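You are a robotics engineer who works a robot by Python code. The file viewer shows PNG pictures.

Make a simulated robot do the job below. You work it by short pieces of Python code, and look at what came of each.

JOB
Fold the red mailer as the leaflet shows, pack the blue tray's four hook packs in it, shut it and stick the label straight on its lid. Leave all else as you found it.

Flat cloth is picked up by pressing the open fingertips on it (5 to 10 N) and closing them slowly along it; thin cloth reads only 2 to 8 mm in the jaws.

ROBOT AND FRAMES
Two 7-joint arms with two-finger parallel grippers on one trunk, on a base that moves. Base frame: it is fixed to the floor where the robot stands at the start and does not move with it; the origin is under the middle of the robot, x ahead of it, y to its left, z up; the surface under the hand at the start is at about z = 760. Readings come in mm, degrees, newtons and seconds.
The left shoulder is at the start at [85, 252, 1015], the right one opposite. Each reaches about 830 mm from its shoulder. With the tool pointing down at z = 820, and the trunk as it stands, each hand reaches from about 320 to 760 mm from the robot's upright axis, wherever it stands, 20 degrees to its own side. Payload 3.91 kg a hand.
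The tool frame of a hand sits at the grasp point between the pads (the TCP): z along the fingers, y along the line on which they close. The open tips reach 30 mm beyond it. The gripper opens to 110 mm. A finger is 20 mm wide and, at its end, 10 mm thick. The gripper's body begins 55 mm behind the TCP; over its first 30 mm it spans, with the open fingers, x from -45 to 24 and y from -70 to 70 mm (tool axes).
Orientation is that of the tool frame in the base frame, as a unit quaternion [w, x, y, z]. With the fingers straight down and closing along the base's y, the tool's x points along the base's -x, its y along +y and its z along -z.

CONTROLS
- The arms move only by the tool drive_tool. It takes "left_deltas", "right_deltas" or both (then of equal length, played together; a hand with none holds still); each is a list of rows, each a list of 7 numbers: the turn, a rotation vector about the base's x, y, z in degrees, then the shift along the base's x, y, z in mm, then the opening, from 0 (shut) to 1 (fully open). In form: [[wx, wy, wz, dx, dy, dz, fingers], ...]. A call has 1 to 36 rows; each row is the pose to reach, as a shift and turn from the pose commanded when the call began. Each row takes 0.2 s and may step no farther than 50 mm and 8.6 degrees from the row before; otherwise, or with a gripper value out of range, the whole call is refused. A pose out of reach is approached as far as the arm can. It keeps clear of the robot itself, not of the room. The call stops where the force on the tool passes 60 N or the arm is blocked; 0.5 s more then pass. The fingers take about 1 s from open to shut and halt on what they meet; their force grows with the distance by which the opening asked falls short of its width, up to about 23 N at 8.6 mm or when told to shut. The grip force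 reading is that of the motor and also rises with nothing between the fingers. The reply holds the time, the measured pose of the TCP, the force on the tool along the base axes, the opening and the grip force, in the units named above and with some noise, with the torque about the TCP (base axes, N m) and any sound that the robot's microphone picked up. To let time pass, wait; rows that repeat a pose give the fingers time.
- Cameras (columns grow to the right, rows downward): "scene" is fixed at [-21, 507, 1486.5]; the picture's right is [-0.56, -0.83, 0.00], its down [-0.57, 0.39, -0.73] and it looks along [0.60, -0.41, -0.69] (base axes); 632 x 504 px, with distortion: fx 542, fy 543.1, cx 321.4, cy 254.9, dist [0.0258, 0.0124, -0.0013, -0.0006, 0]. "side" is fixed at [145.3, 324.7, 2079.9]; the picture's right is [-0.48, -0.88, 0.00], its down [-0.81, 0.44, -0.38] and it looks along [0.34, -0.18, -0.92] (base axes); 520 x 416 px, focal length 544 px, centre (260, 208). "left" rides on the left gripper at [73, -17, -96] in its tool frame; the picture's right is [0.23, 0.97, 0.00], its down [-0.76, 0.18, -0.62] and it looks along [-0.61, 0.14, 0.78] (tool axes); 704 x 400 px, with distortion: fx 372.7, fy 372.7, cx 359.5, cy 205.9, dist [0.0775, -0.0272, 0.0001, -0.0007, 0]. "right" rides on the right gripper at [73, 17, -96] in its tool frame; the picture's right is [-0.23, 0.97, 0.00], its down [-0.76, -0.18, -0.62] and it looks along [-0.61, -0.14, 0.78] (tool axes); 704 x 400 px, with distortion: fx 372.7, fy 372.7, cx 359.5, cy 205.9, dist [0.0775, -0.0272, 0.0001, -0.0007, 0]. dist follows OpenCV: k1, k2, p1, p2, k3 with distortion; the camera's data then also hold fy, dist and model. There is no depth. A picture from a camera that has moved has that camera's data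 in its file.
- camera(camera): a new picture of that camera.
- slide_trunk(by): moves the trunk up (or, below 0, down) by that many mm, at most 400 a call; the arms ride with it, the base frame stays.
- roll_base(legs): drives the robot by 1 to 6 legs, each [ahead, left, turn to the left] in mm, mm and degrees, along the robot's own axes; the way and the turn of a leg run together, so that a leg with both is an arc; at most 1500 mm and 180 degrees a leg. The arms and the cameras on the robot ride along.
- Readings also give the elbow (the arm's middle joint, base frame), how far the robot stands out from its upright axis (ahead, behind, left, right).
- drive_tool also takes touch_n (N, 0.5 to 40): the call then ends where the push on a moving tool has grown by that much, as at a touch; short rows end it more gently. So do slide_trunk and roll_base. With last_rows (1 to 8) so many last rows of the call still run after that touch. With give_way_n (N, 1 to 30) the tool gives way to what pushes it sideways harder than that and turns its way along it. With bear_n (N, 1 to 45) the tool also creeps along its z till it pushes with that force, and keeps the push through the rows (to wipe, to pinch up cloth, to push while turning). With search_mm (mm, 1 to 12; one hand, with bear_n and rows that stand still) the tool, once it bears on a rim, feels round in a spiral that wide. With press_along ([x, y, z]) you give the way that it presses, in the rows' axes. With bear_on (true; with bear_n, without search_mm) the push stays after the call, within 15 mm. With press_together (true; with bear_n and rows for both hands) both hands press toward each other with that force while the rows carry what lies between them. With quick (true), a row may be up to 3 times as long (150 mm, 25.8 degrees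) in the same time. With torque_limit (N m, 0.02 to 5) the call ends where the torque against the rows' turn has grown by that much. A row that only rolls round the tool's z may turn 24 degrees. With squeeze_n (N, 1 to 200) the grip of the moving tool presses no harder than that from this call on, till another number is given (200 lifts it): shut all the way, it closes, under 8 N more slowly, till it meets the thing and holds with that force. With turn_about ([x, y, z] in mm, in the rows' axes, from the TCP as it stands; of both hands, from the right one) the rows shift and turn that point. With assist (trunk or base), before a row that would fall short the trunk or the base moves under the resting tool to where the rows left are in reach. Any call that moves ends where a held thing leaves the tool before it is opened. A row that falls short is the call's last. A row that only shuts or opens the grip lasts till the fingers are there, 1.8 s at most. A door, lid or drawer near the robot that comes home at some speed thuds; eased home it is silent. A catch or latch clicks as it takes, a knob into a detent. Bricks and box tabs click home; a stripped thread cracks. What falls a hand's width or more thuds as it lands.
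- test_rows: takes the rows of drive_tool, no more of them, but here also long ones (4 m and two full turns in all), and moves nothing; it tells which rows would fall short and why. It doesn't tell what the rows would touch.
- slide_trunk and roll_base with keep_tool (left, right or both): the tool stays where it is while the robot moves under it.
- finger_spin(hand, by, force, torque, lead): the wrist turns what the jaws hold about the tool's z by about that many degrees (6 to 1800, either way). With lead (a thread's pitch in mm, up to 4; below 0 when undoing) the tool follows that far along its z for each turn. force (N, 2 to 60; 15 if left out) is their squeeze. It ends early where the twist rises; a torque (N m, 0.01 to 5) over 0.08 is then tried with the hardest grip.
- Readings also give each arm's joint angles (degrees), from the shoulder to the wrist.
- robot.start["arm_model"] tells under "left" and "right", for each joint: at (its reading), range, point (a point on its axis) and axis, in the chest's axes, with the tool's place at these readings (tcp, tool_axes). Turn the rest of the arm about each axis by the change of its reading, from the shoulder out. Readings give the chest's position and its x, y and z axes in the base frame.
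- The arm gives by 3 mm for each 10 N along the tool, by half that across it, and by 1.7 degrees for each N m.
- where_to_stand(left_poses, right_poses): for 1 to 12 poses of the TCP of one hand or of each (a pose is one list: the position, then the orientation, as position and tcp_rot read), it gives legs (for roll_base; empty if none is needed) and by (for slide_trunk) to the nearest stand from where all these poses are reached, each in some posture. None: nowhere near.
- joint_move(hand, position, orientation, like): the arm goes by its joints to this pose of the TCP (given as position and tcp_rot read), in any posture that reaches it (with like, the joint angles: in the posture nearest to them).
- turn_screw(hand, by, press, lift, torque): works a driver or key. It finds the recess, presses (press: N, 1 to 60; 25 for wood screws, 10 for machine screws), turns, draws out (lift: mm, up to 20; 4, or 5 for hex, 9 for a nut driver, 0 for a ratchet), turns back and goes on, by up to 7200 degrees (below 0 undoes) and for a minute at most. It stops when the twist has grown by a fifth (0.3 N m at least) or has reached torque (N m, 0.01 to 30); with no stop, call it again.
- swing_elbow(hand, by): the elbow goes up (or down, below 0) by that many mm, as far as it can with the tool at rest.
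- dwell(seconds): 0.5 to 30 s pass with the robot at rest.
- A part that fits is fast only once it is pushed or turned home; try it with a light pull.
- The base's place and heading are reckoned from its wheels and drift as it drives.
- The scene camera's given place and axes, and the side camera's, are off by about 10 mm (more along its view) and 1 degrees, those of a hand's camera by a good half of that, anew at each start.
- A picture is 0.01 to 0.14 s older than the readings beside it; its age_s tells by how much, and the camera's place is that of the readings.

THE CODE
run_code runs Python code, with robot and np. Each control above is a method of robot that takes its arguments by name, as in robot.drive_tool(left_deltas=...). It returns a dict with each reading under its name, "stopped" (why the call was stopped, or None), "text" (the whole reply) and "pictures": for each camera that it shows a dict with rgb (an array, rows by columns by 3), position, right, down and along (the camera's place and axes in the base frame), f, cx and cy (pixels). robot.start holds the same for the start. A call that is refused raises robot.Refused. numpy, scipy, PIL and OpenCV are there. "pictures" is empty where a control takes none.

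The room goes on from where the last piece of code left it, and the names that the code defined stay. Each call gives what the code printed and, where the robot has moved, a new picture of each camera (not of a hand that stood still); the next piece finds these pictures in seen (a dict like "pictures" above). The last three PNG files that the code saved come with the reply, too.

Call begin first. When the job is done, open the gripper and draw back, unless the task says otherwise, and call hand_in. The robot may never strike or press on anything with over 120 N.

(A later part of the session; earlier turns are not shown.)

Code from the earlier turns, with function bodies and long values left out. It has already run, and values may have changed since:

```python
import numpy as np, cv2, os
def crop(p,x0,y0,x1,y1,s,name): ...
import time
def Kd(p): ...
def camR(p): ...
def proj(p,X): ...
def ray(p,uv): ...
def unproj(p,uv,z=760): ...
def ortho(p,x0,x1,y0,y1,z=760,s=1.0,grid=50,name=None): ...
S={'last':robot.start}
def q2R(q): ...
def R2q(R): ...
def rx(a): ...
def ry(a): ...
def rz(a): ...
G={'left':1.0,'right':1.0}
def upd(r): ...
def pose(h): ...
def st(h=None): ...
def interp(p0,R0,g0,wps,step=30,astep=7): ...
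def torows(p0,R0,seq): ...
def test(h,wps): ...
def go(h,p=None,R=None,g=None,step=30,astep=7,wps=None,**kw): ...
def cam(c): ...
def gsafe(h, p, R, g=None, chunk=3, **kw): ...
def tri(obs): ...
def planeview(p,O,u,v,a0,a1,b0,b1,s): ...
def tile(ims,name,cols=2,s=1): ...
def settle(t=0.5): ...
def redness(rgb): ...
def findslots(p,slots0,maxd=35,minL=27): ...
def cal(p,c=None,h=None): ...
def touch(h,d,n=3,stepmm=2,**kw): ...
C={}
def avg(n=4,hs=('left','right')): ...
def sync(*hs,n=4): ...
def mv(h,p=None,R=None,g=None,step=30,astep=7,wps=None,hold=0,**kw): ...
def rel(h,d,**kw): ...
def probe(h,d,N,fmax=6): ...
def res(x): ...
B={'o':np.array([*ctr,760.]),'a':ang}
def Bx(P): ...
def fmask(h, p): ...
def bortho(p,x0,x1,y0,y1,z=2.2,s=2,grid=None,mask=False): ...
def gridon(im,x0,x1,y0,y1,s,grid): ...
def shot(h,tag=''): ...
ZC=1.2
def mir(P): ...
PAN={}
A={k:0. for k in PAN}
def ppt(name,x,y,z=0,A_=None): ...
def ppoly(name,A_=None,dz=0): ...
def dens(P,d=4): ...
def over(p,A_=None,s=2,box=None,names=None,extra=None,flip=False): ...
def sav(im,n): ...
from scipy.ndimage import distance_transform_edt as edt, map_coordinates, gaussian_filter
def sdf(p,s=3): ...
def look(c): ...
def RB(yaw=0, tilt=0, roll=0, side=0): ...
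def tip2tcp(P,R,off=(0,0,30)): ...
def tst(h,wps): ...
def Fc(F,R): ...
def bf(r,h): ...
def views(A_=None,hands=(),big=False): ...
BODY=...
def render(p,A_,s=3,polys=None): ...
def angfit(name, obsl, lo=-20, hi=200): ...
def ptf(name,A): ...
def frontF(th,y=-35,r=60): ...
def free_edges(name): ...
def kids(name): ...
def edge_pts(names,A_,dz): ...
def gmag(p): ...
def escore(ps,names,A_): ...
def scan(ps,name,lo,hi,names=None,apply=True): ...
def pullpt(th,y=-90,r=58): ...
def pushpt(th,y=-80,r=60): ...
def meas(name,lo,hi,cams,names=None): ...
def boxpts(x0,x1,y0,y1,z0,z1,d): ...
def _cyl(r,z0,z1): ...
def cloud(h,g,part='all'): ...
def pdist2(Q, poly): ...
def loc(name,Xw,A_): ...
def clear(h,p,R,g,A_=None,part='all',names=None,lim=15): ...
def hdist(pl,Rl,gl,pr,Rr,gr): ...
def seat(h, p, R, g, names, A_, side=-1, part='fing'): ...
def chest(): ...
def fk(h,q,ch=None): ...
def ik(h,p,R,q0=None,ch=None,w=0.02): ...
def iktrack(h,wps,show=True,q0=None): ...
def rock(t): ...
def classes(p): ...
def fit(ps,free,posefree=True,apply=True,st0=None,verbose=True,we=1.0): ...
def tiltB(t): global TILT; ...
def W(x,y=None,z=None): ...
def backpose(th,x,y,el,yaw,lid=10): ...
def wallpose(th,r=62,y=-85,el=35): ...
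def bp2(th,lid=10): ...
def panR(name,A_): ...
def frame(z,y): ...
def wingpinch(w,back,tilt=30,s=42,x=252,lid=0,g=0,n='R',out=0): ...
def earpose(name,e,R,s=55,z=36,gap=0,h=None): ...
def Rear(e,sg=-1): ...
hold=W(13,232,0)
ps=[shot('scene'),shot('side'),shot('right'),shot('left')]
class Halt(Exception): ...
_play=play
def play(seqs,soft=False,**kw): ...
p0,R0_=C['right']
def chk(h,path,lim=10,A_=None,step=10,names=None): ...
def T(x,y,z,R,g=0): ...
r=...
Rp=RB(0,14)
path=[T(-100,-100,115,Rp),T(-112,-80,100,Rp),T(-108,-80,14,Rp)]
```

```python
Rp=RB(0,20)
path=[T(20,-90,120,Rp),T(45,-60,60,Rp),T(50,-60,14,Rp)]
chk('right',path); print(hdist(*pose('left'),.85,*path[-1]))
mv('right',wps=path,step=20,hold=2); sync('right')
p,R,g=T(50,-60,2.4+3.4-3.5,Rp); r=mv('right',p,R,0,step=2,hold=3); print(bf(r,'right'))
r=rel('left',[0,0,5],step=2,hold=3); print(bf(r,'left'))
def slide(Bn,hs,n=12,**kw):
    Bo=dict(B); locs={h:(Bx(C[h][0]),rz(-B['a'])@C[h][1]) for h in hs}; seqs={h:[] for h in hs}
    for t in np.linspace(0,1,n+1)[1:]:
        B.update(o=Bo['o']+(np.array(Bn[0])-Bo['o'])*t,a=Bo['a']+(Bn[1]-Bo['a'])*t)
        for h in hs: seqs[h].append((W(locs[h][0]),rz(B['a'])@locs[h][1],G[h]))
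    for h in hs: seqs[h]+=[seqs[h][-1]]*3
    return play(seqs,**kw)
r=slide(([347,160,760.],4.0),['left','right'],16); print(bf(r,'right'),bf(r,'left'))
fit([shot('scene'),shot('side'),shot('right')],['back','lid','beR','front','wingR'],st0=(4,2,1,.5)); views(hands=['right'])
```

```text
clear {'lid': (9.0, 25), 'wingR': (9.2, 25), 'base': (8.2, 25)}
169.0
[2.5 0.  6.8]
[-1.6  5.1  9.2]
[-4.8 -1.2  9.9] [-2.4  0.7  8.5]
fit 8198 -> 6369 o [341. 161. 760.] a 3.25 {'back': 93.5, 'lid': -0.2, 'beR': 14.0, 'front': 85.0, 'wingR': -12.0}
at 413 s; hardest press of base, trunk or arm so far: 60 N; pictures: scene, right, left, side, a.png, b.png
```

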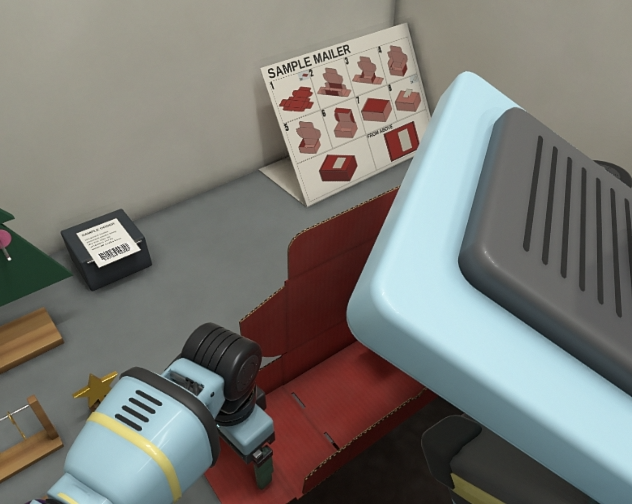

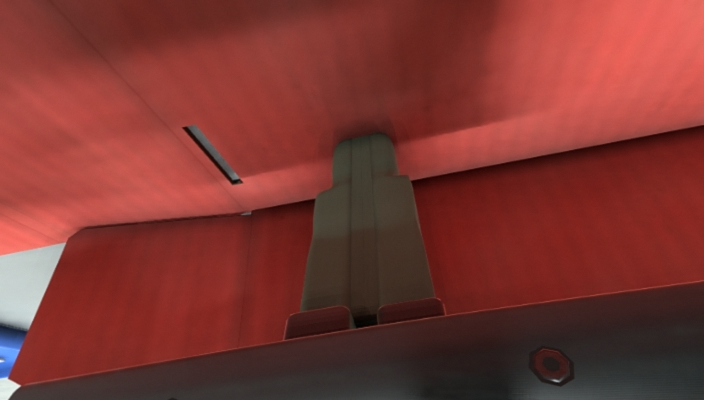

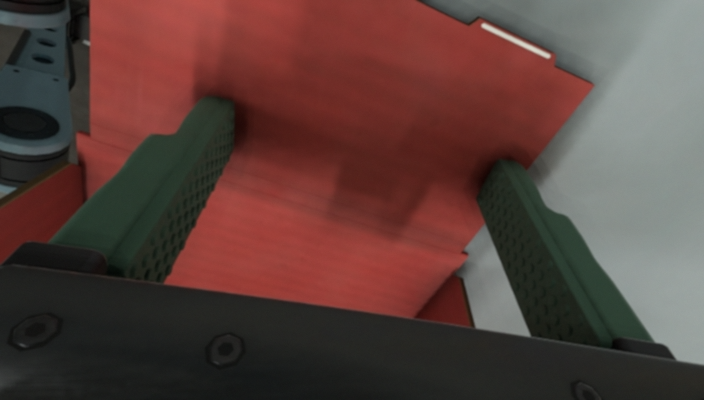

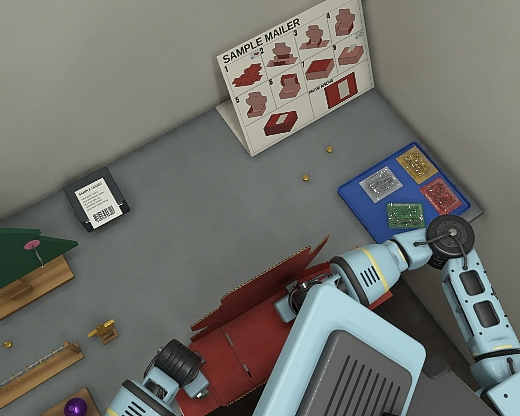

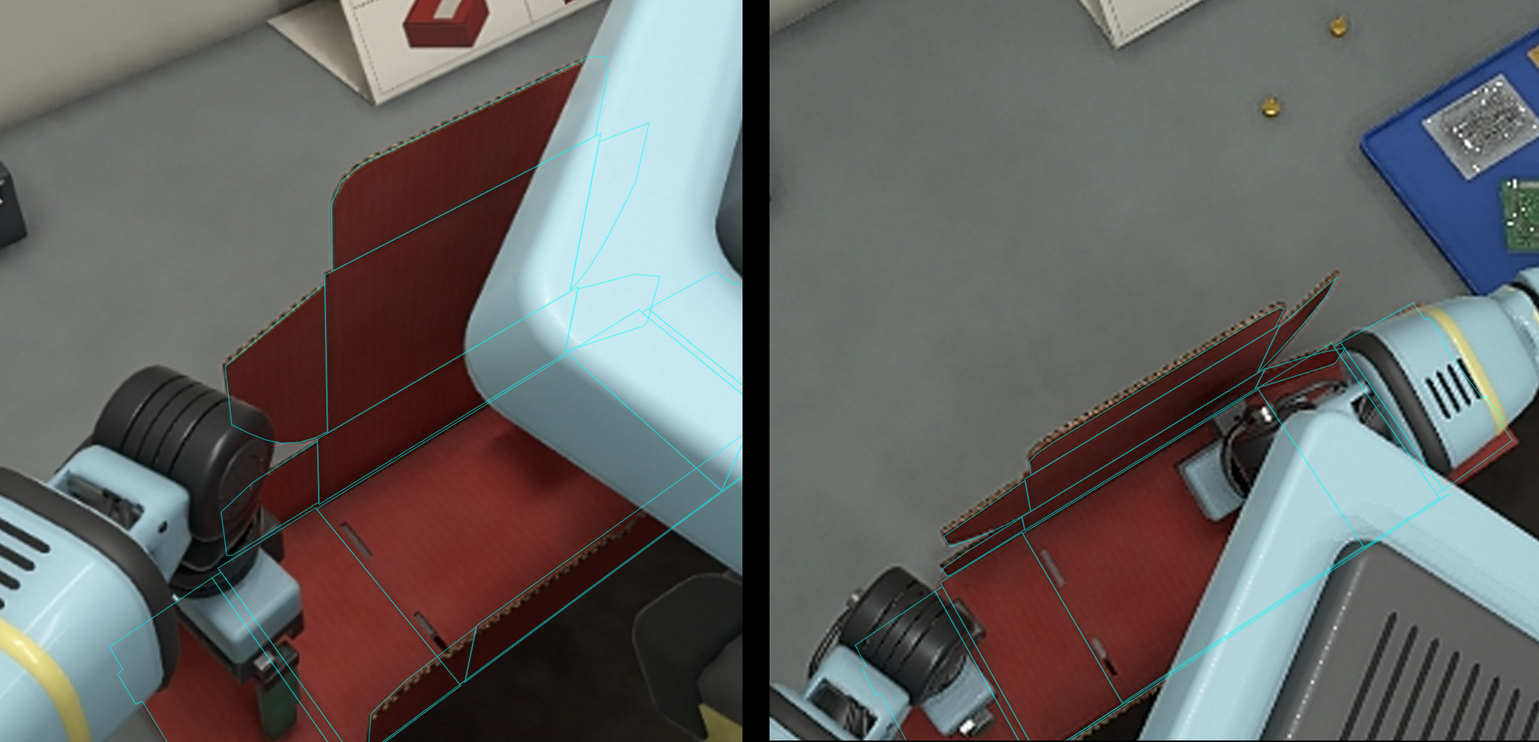

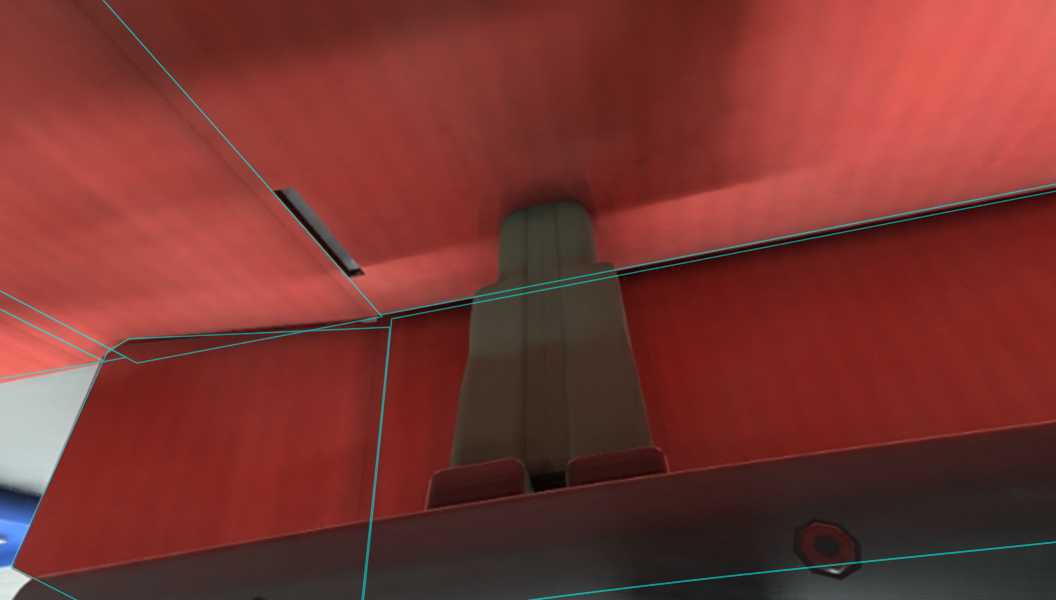

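```python
rel('right',rz(B['a'])@[-6,0,15],step=6)
path=[T(20,-90,110,Rp),T(10,-215,120,RB(0,5,side=8))]
chk('right',path); mv('right',wps=path,chunk=4)
RLh=RB(-90)
rel('left',[0,0,15],step=6)
path=[(W(-3,232,55),RLh,.85),(W(-3,5,50),RLh,.85),(W(-2,5,42),RLh,1)]
chk('left',path); mv('left',wps=path,hold=3); sync('left')
mv('left',W(6,5,38),RLh,1,step=2,hold=2)
mv('left',W(6,5,22),RLh,1,step=2,hold=3); st('left')
fit([shot('scene'),shot('side'),shot('right'),shot('left')],['back','lid','beR','front','wingR'],st0=(2,1,.5)); views(hands=['right','left'])
def Rear(e): return RB(0,np.interp(e,[20,60,100,130],[0,12,14,8]),side=np.interp(e,[10,45,80],[46,34,24]))
for e in (14,30,45,60,90,110,129):
    p,R,g=earpose('beR',e,Rear(e)); A_={**A,'beR':e}; print(e,Bx(p+30*R[:,2]),clear('right',p,R,0,A_,'body',lim=25),hdist(*pose('left'),1,p,R,0))
path=[T(60,-255,90,RB(0,side=15)),T(100,-225,50,RB(0,side=38)),earpose('beR',14,Rear(14),gap=10)]
chk('right',path); iktrack('right',path+[earpose('beR',e,Rear(e)) for e in (30,45,60,90,129)])
```

```text
clear {}
clear {'wingL': (4.2, 4), 'lid': (4.0, 26), 'tuck': (9.2, 26), 'base': (9.6, 26), 'back': (5.2, 26)}
left p [346.9 164.9 793. ] z [-0. -0. -1.] y [ 1.    0.06 -0.  ] F [0.6, 1.8, 23.7] T [0.07, 0.18, -0.05] w 109.7 gf 0.0 J [121.1, 18.9, -90.8, 105.6, 85.9, -88.7, 0.2] el [298.0, 466.8, 991.9]
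t 426.5 stopped None
fit 8732 -> 6846 o [340.5 158.5 760. ] a 2.8 {'back': 92.0, 'lid': -1.3, 'beR': 11.5, 'front': 84.5, 'wingR': -15.0}
14 [  78.62 -172.65   38.37] {'wingR': 8.9} 134.6
30 [  64.16 -171.09   37.87] {'wingR': 0.6} 128.8
45 [  50.95 -165.97   37.41] {'wingR': 5.2} 110.7
60 [  38.96 -157.05   36.99] {'wingR': 19.5} 94.4
90 [  23.78 -128.48   36.46] {} 59.6
110 [  22.44 -109.97   36.41] {} 42.2
129 [ 26.35 -93.35  36.55] {'lid': 17.7, 'wingR': 18.0} 27.5
clear {'beR': (7.8, 20)}
  q [121.  53. -76. 104. 100. -90.  48.] err 0.0 elbow [ 199. -362. 1005.] wrist [ 416. -150. 1062.]
  q [108.  52. -71.  92. 112. -75.  32.] err 0.0 elbow [ 196. -358.  957.] wrist [ 458. -197.  983.]
  q [104.  51. -70.  96. 113. -67.  33.] err 0.0 elbow [ 198. -352.  939.] wrist [ 445. -166.  955.]
  q [106.  54. -72. 106. 105. -65.  43.] err 0.0 elbow [ 188. -364.  948.] wrist [ 408. -148.  968.]
  q [107.  55. -74. 113.  95. -63.  54.] err 0.0 elbow [ 184. -368.  955.] wrist [ 377. -128.  978.]
  q [108.  55. -75. 120.  85. -64.  64.] err 0.0 elbow [ 186. -368.  958.] wrist [ 347. -105.  984.]
  q [111.  49. -78. 125.  77. -70.  75.] err 0.0 elbow [ 212. -344.  960.] wrist [323. -58. 992.]
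  q [112.  42. -78. 119.  82. -72.  75.] err 0.0 elbow [ 240. -311.  958.] wrist [344. -23. 995.]
at 427 s; hardest press of base, trunk or arm so far: 60 N; pictures: scene, right, left, side, a.png, b.png
```

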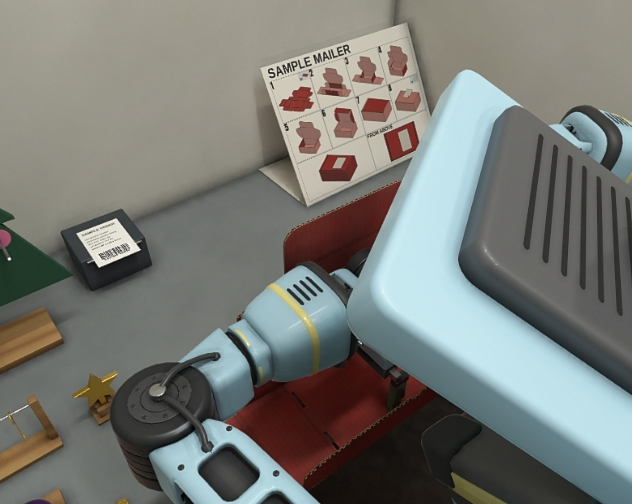

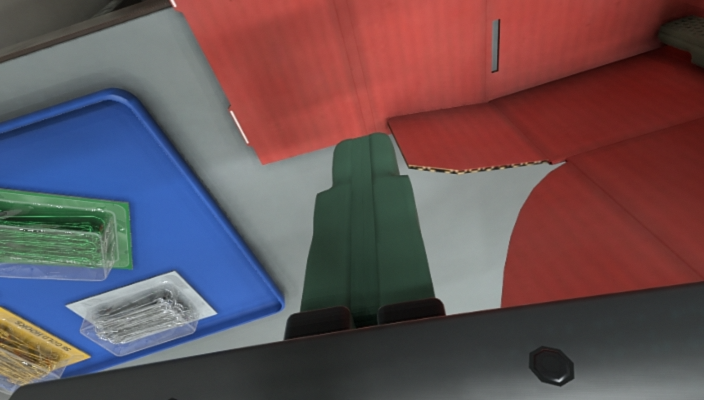

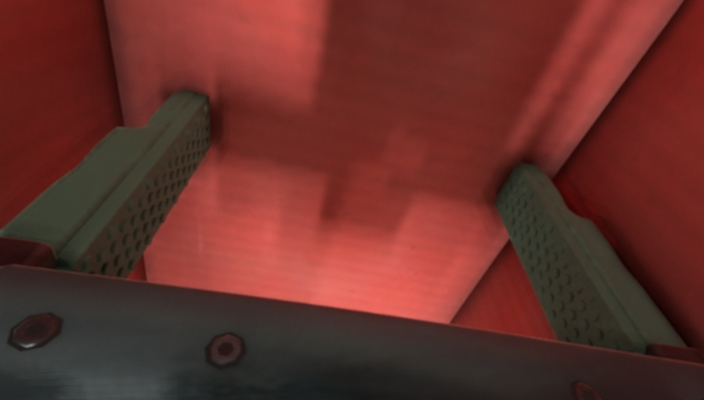

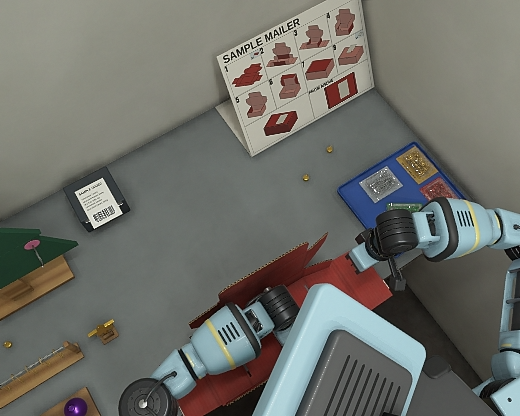

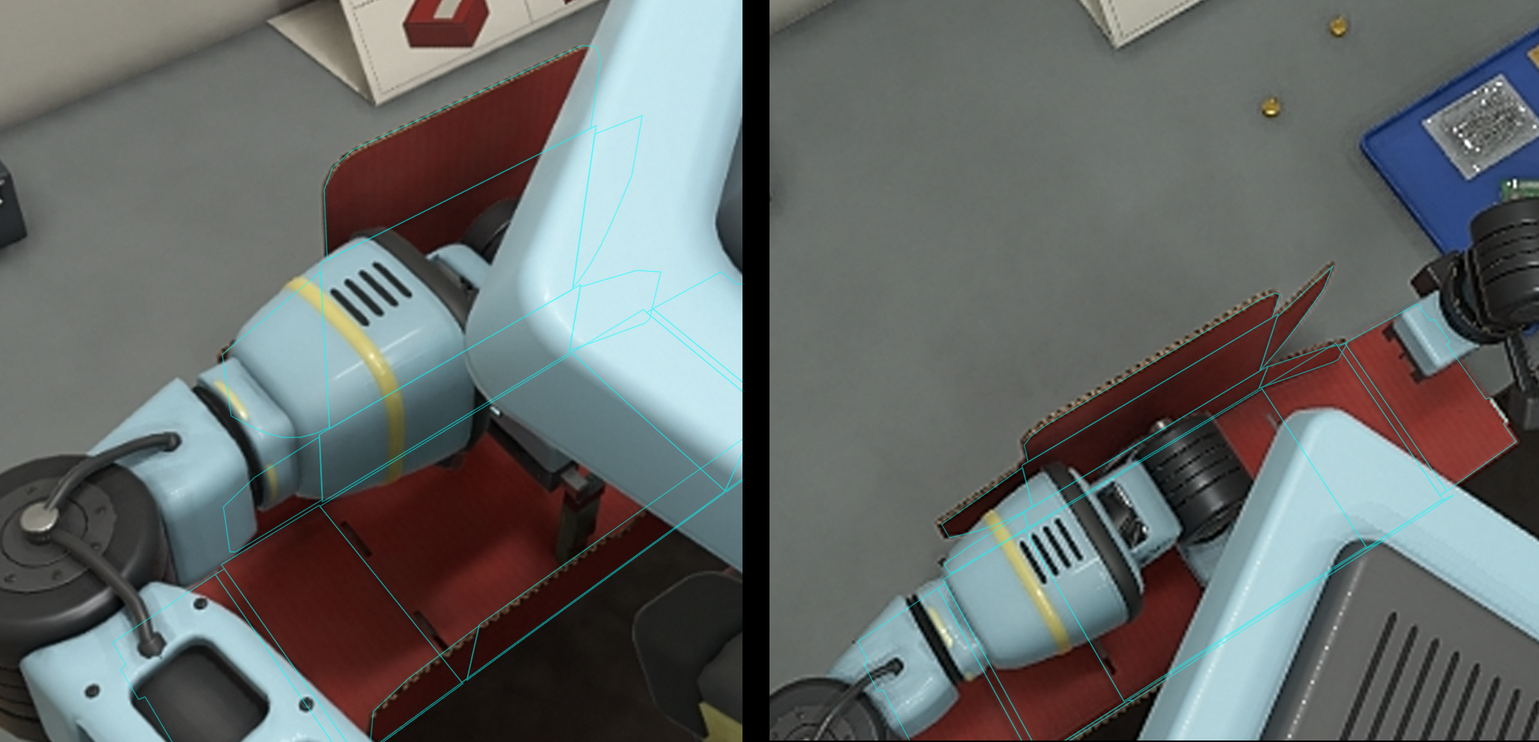

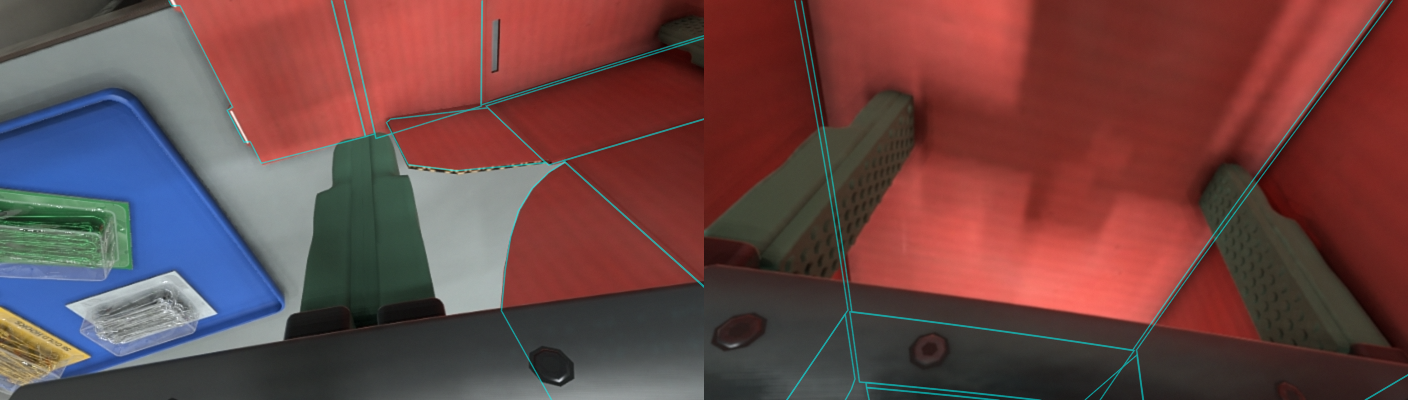

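```python
B['o']=B['o']+[1,0,0]
def Rear(e): return RB(0,np.interp(e,[10,45,100,130],[0,12,14,8]),side=np.interp(e,[10,50,80],[47,36,25]))
path=[T(60,-255,90,RB(0,side=15)),T(100,-225,50,RB(0,side=38)),earpose('beR',12,Rear(12),gap=10)]
mv('right',wps=path,step=15,chunk=3); sync('right')
def sweep(h,f,segs,fmax=7,step=6,astep=4):
    for seg in segs:
        r=mv(h,wps=[f(e) for e in seg],step=step,astep=astep,hold=4,chunk=8); o='left' if h=='right' else 'right'
        print(seg[-1],'F',bf(r,h),'other',bf(r,o),'Tz',r[o+'_wrist_torque'][2],'out',r['stands out'][3])
        if np.linalg.norm(r[h+'_force'])>fmax: raise Halt('force')
sweep('right',lambda e:earpose('beR',e,Rear(e)),([12,20,30],[40,50],[62,75]))
A['beR']=72
fit([shot('scene'),shot('side'),shot('right')],['back','lid','beR','wingR'],st0=(4,2,1)); views(hands=['right'])
```

```text
30 F [ 1.5 -1.3  1.3] other [ 1.3  1.6 22.9] Tz -0.03 out 587.0
50 F [ 0.4 -1.9 -1.2] other [ 1.   1.4 23.7] Tz -0.01 out 589.0
75 F [-0.5 -0.7  1. ] other [ 1.2  1.4 23.5] Tz -0.03 out 568.0
fit 7269 -> 6880 o [341.5 158.5 760. ] a 3.1 {'back': 93.0, 'lid': -1.7, 'beR': 124.0, 'wingR': -15.0}
at 441 s; hardest press of base, trunk or arm so far: 60 N; pictures: scene, right, side, a.png, b.png
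```

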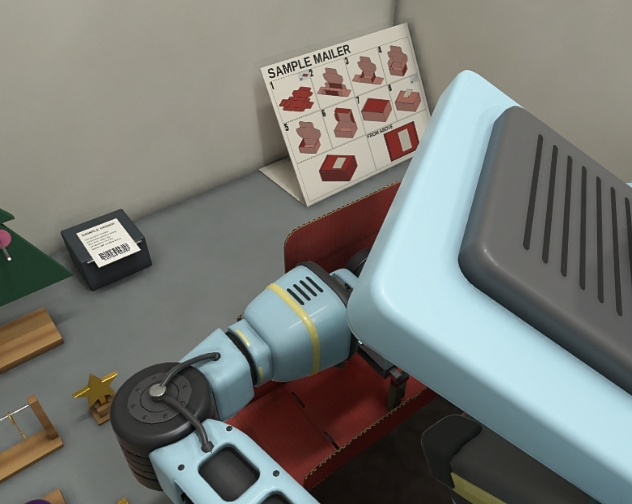

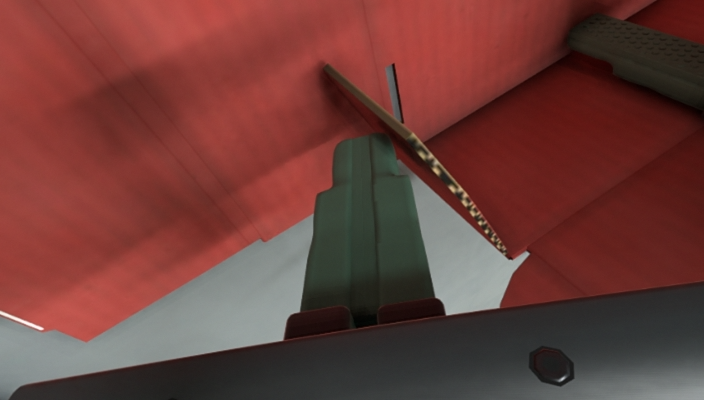

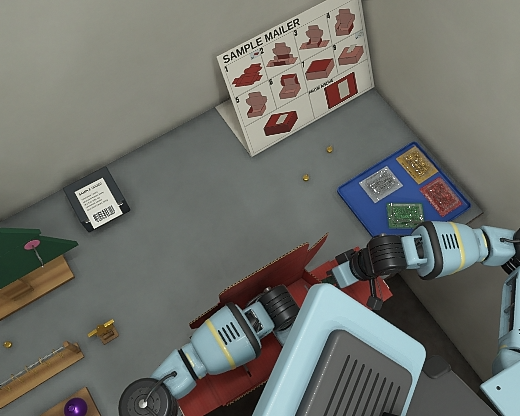

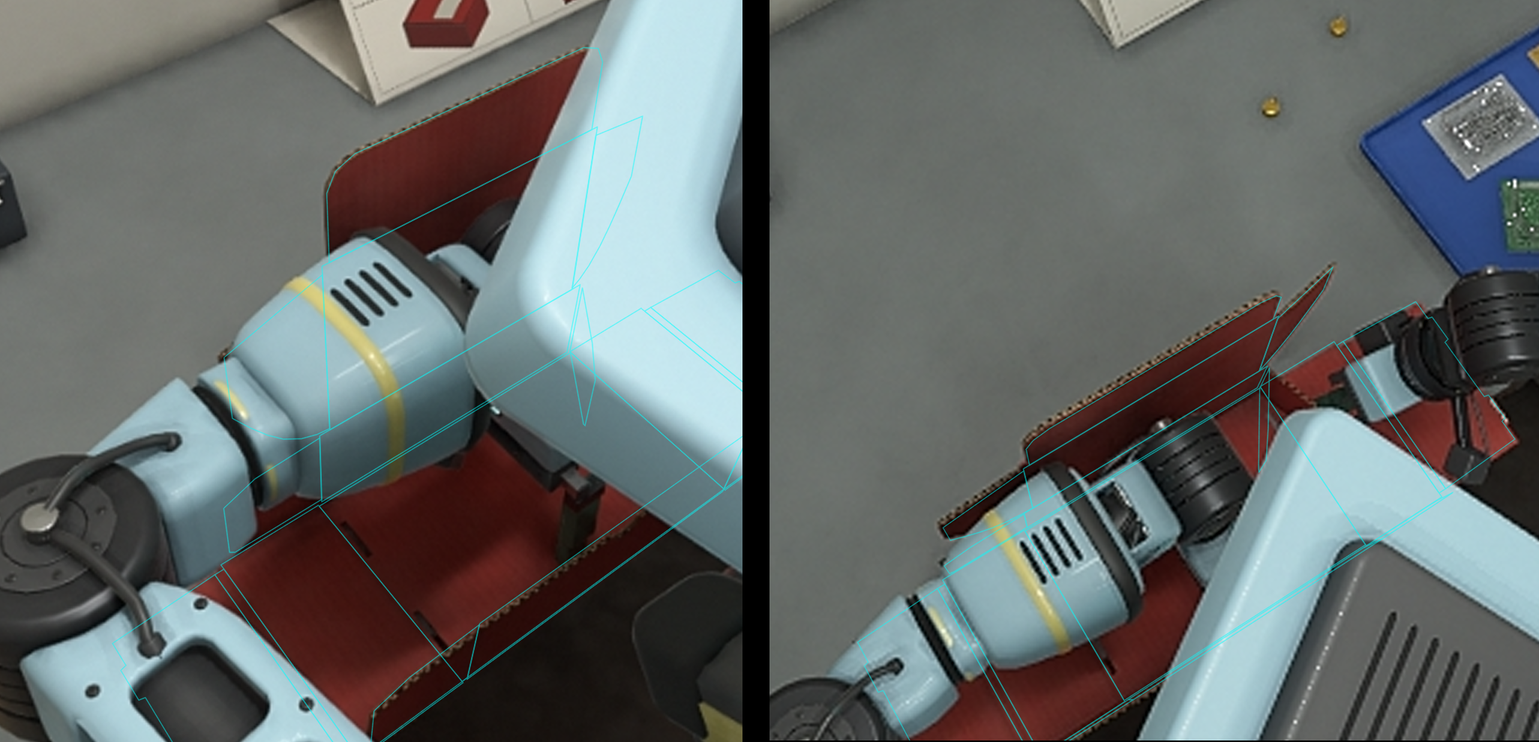

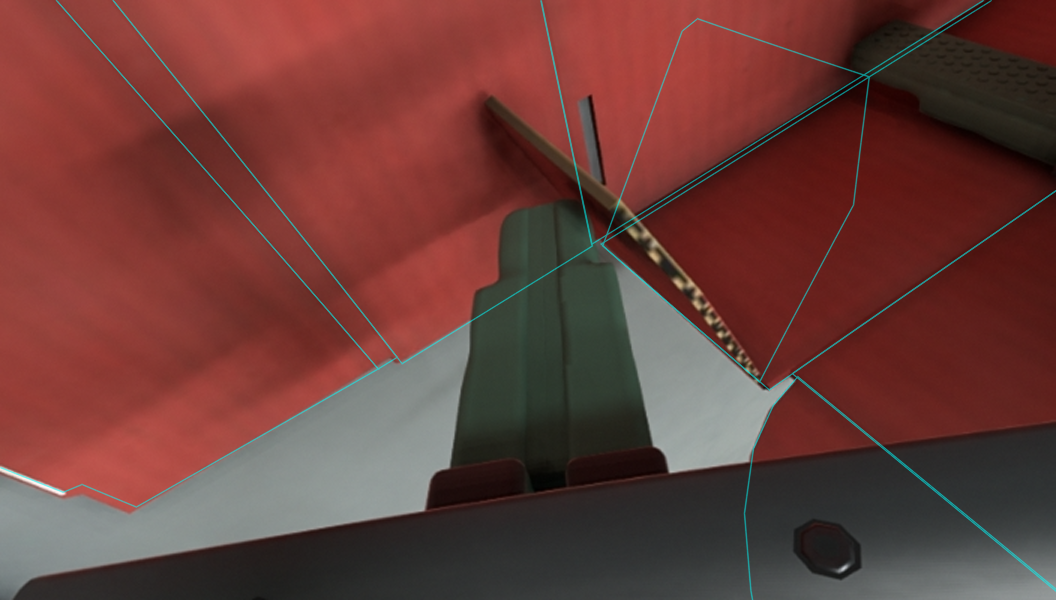

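```python
A['back']=92; meas('beR',50,100,['right'])
sweep('right',lambda e:earpose('beR',e,Rear(e)),([88,100],[112,122,132]))
meas('beR',100,150,['right']); a=over(shot('right'))
r=mv('right',wps=[earpose('beR',e,Rear(e),gap=gp) for e,gp in ((115,0),(100,2),(85,6),(80,15))],step=8,hold=3,chunk=6)
meas('beR',60,120,['right']); tile([a,over(shot('right'))],'b.png')
```

```text
beR = 71.5 score 0.087 next 0.040 at 78
100 F [ 0.2 -0.8 -0.1] other [ 1.3  2.3 23.6] Tz -0.01 out 550.0
132 F [ 0.2 -1.1 -0.6] other [ 0.6  2.3 22.8] Tz 0.01 out 522.0
beR = 134.0 score 0.046 next 0.036 at 146
beR = 89.5 score 0.081 next 0.040 at 65
at 448 s; hardest press of base, trunk or arm so far: 60 N; pictures: scene, right, side
```

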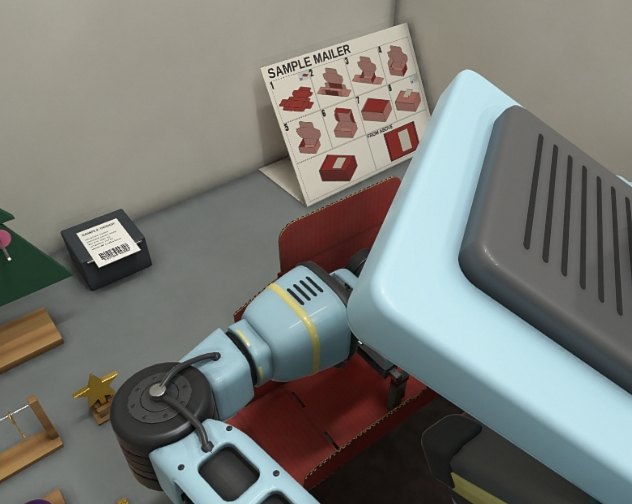

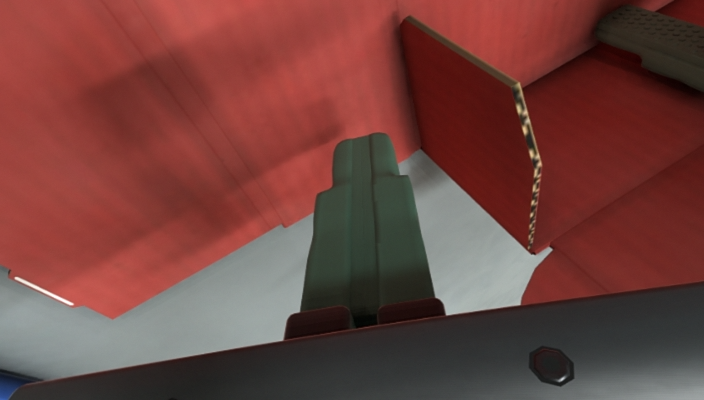

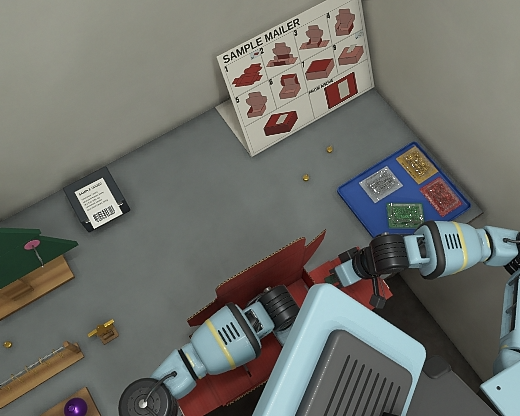

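```python
fit([shot('scene'),shot('side'),shot('right')],['back','lid','wingR'],st0=(2,1,.5)); meas('beR',70,110,['right'])
def Rfe(e,sg=-1):
    return RB(0,np.interp(e,[0,60,130],[9,8,-4]),side=-sg*np.interp(e,[0,60,130],[2,10,12]))@rz(sg*np.interp(e,[0,80],[40,85]))
for e in (0,30,60,90,110,132):
    p,R,g=earpose('feR',e,Rfe(e)); A_={**A,'feR':e}; print(e,Bx(p+30*R[:,2]),R[:,0],clear('right',p,R,0,A_,'all',lim=15),hdist(*pose('left'),1,p,R,0))
path=[T(0,-175,60,RB(10,8,side=15)),T(-40,-205,95,Rfe(0)),T(-100,-205,95,Rfe(0)),T(-110,-180,60,Rfe(0)),earpose('feR',0,Rfe(0),gap=8)]
chk('right',path); arc=[earpose('feR',e,Rfe(e)) for e in (30,60,90,132)]; iktrack('right',path+arc); tst('right',path+arc)
```

```text
fit 8360 -> 6982 o [340.5 159.  760. ] a 2.65 {'back': 90.0, 'lid': -1.5, 'wingR': -16.0}
beR = 87.5 score 0.098 next 0.029 at 94
0 [-101.86 -171.     36.46] [-0.73 -0.67 -0.14] {'feR': 0.0} 81.5
30 [ -70.06 -171.74   39.52] [-0.5  -0.85 -0.17] {'feR': 0.0} 83.3
60 [ -43.1  -155.79   42.12] [-0.23 -0.95 -0.21] {'feR': 0.0} 78.2
90 [ -28.7  -129.12   43.51] [-0.04 -0.98 -0.19] {'feR': 0.0} 58.3
110 [ -26.77 -111.64   43.69] [-0.04 -0.98 -0.2 ] {'feR': 0.0} 42.5
132 [-32.09 -91.11  43.18] [-0.04 -0.98 -0.2 ] {'feR': 0.0} 24.9
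clear {'feR': (7.3, 23)}
  q [118.  52. -78. 124.  90. -80.  60.] err 0.0 elbow [ 207. -357.  991.] wrist [ 331.  -78. 1030.]
  q [127.  51. -79. 133.  90. -94.  40.] err 0.0 elbow [ 210. -355. 1025.] wrist [ 276.  -57. 1072.]
  q [129.  53. -79. 144.  94. -94.  48.] err 2.6 elbow [ 200. -364. 1033.] wrist [ 220.  -59. 1073.]
  q [128.  47. -87. 144.  89. -91.  54.] err 9.1 elbow [ 225. -339. 1028.] wrist [ 218.  -31. 1039.]
  q [128.  45. -93. 144.  83. -87.  57.] err 8.0 elbow [ 233. -330. 1025.] wrist [ 216.  -22. 1014.]
  q [128.  49. -92. 139.  83. -82.  32.] err 0.0 elbow [ 218. -347. 1023.] wrist [ 247.  -40. 1016.]
  q [127.  48. -91. 134.  84. -78.  11.] err 0.0 elbow [ 223. -342. 1021.] wrist [ 276.  -38. 1017.]
  q [127.  42. -90. 126.  90. -79.  -4.] err 0.0 elbow [ 245. -315. 1020.] wrist [ 309.  -13. 1019.]
  q [125.  35. -89. 119.  96. -79.  -5.] err 0.0 elbow [ 268. -281. 1015.] wrist [ 330.   22. 1018.]
right hand would fall short: row 3, 4, 5 (row 3: joint 4 at its end (1 is at the shoulder); short by 4.0 mm and 0.0 degrees; another posture of the arm reaches the last pose; with assist the robot looks for a place from which the rows are in reach)
at 448 s; hardest press of base, trunk or arm so far: 60 N; pictures: scene, side
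```

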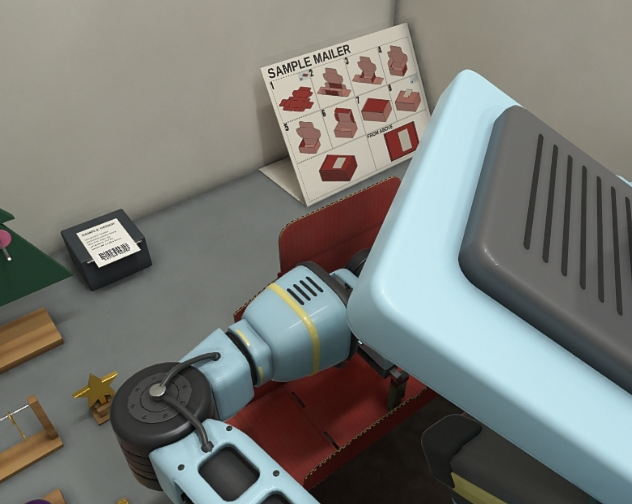

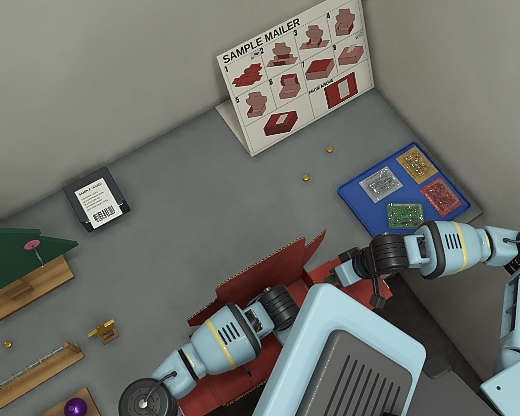

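```python
def Rfe(e,sg=-1):
    return RB(0,np.interp(e,[0,30,60,130],[3,8,8,-4]),side=-sg*np.interp(e,[0,60,130],[0,10,15]))@rz(sg*np.interp(e,[0,80],[15,85]))
path=[T(0,-175,60,RB(10,8,side=15)),T(-40,-200,98,Rfe(0)),T(-100,-185,98,Rfe(0)),T(-112,-174,85,Rfe(0)),earpose('feR',0,Rfe(0),gap=7)]
chk('right',path); tst('right',path)
mv('right',wps=path,step=15,chunk=4,hold=1); sync('right')
sweep('right',lambda e:earpose('feR',e,Rfe(e)),([0,10,20,30],[45,60],[75,90],[105,120,135]))
meas('feR',100,150,['right']); a=over(shot('right'),s=1)
r=mv('right',wps=[earpose('feR',e,Rfe(e),gap=gp) for e,gp in ((115,0),(100,2),(85,6),(80,15))],step=8,hold=3,chunk=6)
meas('feR',60,120,['right']); tile([a,over(shot('right'),s=1)],'b.png')
```

```text
clear {'feR': (7.0, 25)}
every row is in reach
30 F [-0.3 -1.4 -1.1] other [ 0.8  1.7 23. ] Tz -0.01 out 547.0
60 F [-1.3 -0.2  0.2] other [ 1.5  2.  23.2] Tz -0.02 out 545.0
90 F [ 0.5 -0.2 -0.4] other [ 0.4  0.9 23.4] Tz 0.01 out 524.0
135 F [-0.7 -1.   0.5] other [ 0.3  1.8 23.9] Tz 0.02 out 492.0
feR = 127.0 score 0.041 next 0.035 at 147
feR = 97.0 score 0.038 next 0.031 at 69
at 471 s; hardest press of base, trunk or arm so far: 60 N; pictures: scene, right, side, b.png
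```

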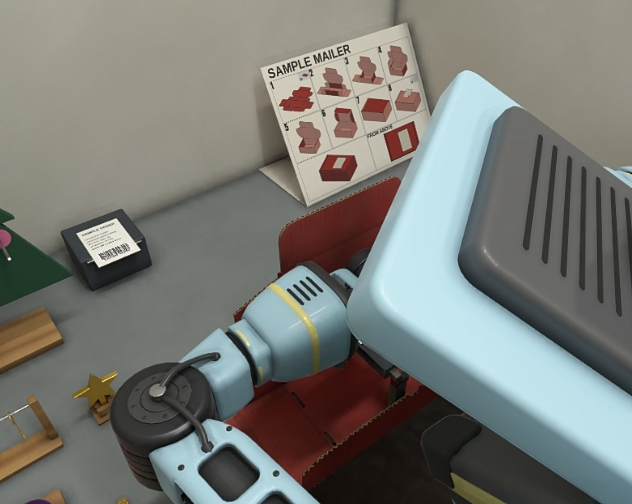

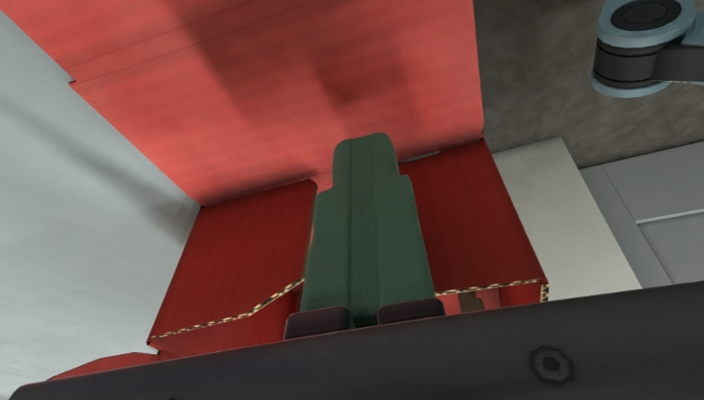

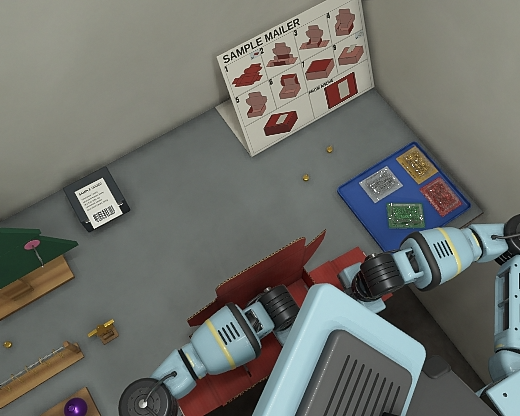

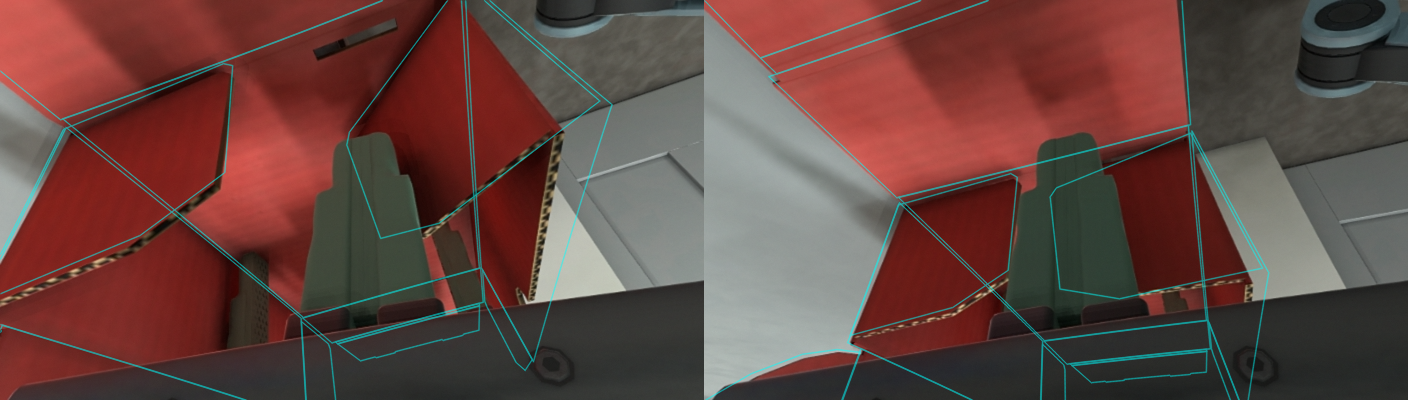

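```python
def edge_model():
    M={}
    for k,(par,hp,ax,P) in PAN.items():
        segs=[]
        if k=='base':
            for sx in(1,-1):
                for sy in(1,-1):
                    q=[(26*sx,109.3*sy),(58*sx,109.3*sy),(58*sx,114.5*sy),(26*sx,114.5*sy)]
                    segs+=[(q[i],q[(i+1)%4],1.2) for i in range(4)]
            segs+=[((-80,-116),(-80,116),1.2),((80,-116),(80,116),1.2)]
        else:
            for a,b in free_edges(k): segs+=[(a,b,1.2),(a,b,-1.2)]
            if k[:2] in('fe','be','si','in','wi','tu','sp'): segs+=[(P[-1],P[0],-1.2)]
        X=[];D=[]
        for a,b,dz in segs:
            a=np.array([*a,ZC+dz]);b=np.array([*b,ZC+dz]); L=np.linalg.norm(b-a); n=max(1,int(L/(2 if k=='base' and L<40 else 4)))
            X.append(a+(b-a)*((np.arange(n)+.5)/n)[:,None]); D.append(np.tile((b-a)/L,(n,1)))
        M[k]=(np.vstack(X),np.vstack(D))
    return M
EM=edge_model()
def all_edges(A_,names):
    X=[];D=[]
    for k in names:
        R,t=ptf(k,A_); X.append(EM[k][0]@R.T+t); D.append(EM[k][1]@R.T)
    return W(np.vstack(X)),np.vstack(D)@rz(B['a']).T
def visible(p,X,A_):
    vis=np.ones(len(X),bool); c=p['position'][None]
    for k in PAN:
        L=loc(k,X,A_); Lc=loc(k,c,A_)[0]; dz=L[:,2]-Lc[2]; t=-Lc[2]/np.where(abs(dz)<1e-6,1e-6,dz); m=(t>0)&(t<1)
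        if m.any(): Q=Lc[:2]+t[m,None]*(L[m,:2]-Lc[:2]); v=vis[m]; v&=pdist2(Q,PAN[k][3])>-0.8; vis[m]=v
    uv=proj(p,X); H,Wd=p['rgb'].shape[:2]; vis&=(uv[:,0]>3)&(uv[:,0]<Wd-4)&(uv[:,1]>3)&(uv[:,1]<H-4)
    rgb=p['rgb'].astype(float); r_,g_,b_=rgb[...,0],rgb[...,1],rgb[...,2]
    occ=((g_>r_*1.12)&(g_>b_*1.05)&(g_>25))|((b_>r_*1.18)&(g_>r_*1.12)&(b_>90)); occ=occ.astype(np.uint8)
    if p['hand'] in BODY: cv2.fillPoly(occ,[np.array(BODY[p['hand']])],1)
    occ=cv2.dilate(cv2.morphologyEx(occ,cv2.MORPH_OPEN,np.ones((3,3),np.uint8)),np.ones((7,7),np.uint8))
    near=cv2.dilate(((redness(p['rgb'])>0.25)&(r_>35)).astype(np.uint8),np.ones((11,11),np.uint8))
    u=np.clip(uv[:,0],0,Wd-1).astype(int);v=np.clip(uv[:,1],0,H-1).astype(int)
    return vis&(occ[v,u]==0)&(near[v,u]>0)
def grads(p,sg):
    key='_gr%.1f'%sg
    if key not in p:
        f=p['rgb'].astype(float)+8; out=[]
        for ch,w in((np.log(f[...,0]),1.0),(redness(p['rgb']),2.0)):
            gy,gx=np.gradient(gaussian_filter(ch,sg)); out.append((gx*w*sg,gy*w*sg))
        p[key]=out
    return p[key]
def fitE(ps,free,posefree=True,names=None,scales=((3,3),(1.5,1.5),(0.9,.5)),verbose=True):
    names=names or list(PAN); n=len(free)+3*posefree
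    for sg,stp0 in scales:
        B0=dict(B);A0=dict(A); X,D=all_edges(A0,names); vs=[visible(p,X,A0) for p in ps]
        def setx(x):
            A_=dict(A0);k=0
            if posefree: B['o']=B0['o']+[x[0],x[1],0]; B['a']=float(B0['a']+x[2]*.4); k=3
            for nm,v in zip(free,x[k:]): A_[nm]=float(A0[nm]+v)
            return A_
        def score(x):
            X,D=all_edges(setx(x),names); sc=0
            for p,v in zip(ps,vs):
                if not v.any(): continue
                uv=proj(p,X[v]); t=proj(p,X[v]+D[v])-uv; t/=np.linalg.norm(t,axis=1)[:,None]+1e-9; e=0
                s_=sg if p['hand'] in BODY else max(.7,sg*.5)
                for gx,gy in grads(p,s_):
                    co=[uv[:,1],uv[:,0]]; e=e+(map_coordinates(gx,co,order=1)*t[:,1]-map_coordinates(gy,co,order=1)*t[:,0])**2
                e=np.sqrt(e); sc+=(e/(e+.12)).sum()*(1 if p['hand'] in BODY else .5)
            return sc-0.02*np.sum(x**2)
        dirs=list(np.eye(n)); off=3*posefree
        for i,a in enumerate(free):
            if PAN[a][0] in free and PAN[a][2]==PAN[PAN[a][0]][2]:
                for w in(1,1.6): d=np.zeros(n); d[off+i]=-w; d[off+free.index(PAN[a][0])]=1; dirs.append(d)
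            if posefree and a in('front','back'): d=np.zeros(n); d[0]=1; d[off+i]=.75*(1 if a=='back' else -1); dirs.append(d)
        x=np.zeros(n); f=score(x)
        for stp in (stp0,stp0/2):
            for it in range(6):
                imp=False
                for d in dirs:
                    for s_ in(1,-1):
                        ok=False
                        while True:
                            y=x+s_*stp*d; g=score(y)
                            if g>f+1e-3: x,f,imp,ok=y,g,True,True
                            else: break
                        if ok: break
                if not imp: break
        A.update(setx(x))
    if verbose: print('fitE',round(f),'o',B['o'].round(1),'a',round(B['a'],2),{k:round(A[k],1) for k in free})
def overv(p,s=1.5,box=None):
    im=cv2.resize(p['rgb'],None,fx=s,fy=s,interpolation=cv2.INTER_CUBIC); X,D=all_edges(A,list(PAN)); v=visible(p,X,A)
    for u in (proj(p,X[v])+.5)*s-.5: cv2.circle(im,tuple((u*16).astype(int)),12,(0,255,255),-1,cv2.LINE_AA,4)
    if box: im=im[int(box[1]*s):int(box[3]*s),int(box[0]*s):int(box[2]*s)]
    return im
A.update(front=89,feR=92)
p1=shot('right')
Rv=RB(85,2,side=8)
mv('right',*T(-20,-150,110,Rv),step=20,hold=3,g=None) if False else mv('right',*T(-20,-150,110,Rv,.9),step=20,hold=4)
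p2=shot('right'); t0=time.time()
fitE([p1,p2],['front','back','feR','beR']); print(time.time()-t0)
tile([overv(p1,1),overv(p2,1)],'b.png')
```

```text
fitE 336 o [341.2 164.  760. ] a 2.65 {'front': 87.6, 'back': 89.5, 'feR': 91.2, 'beR': 87.0}
1.3525195121765137
at 473 s; hardest press of base, trunk or arm so far: 60 N; pictures: scene, right, side, b.png
```

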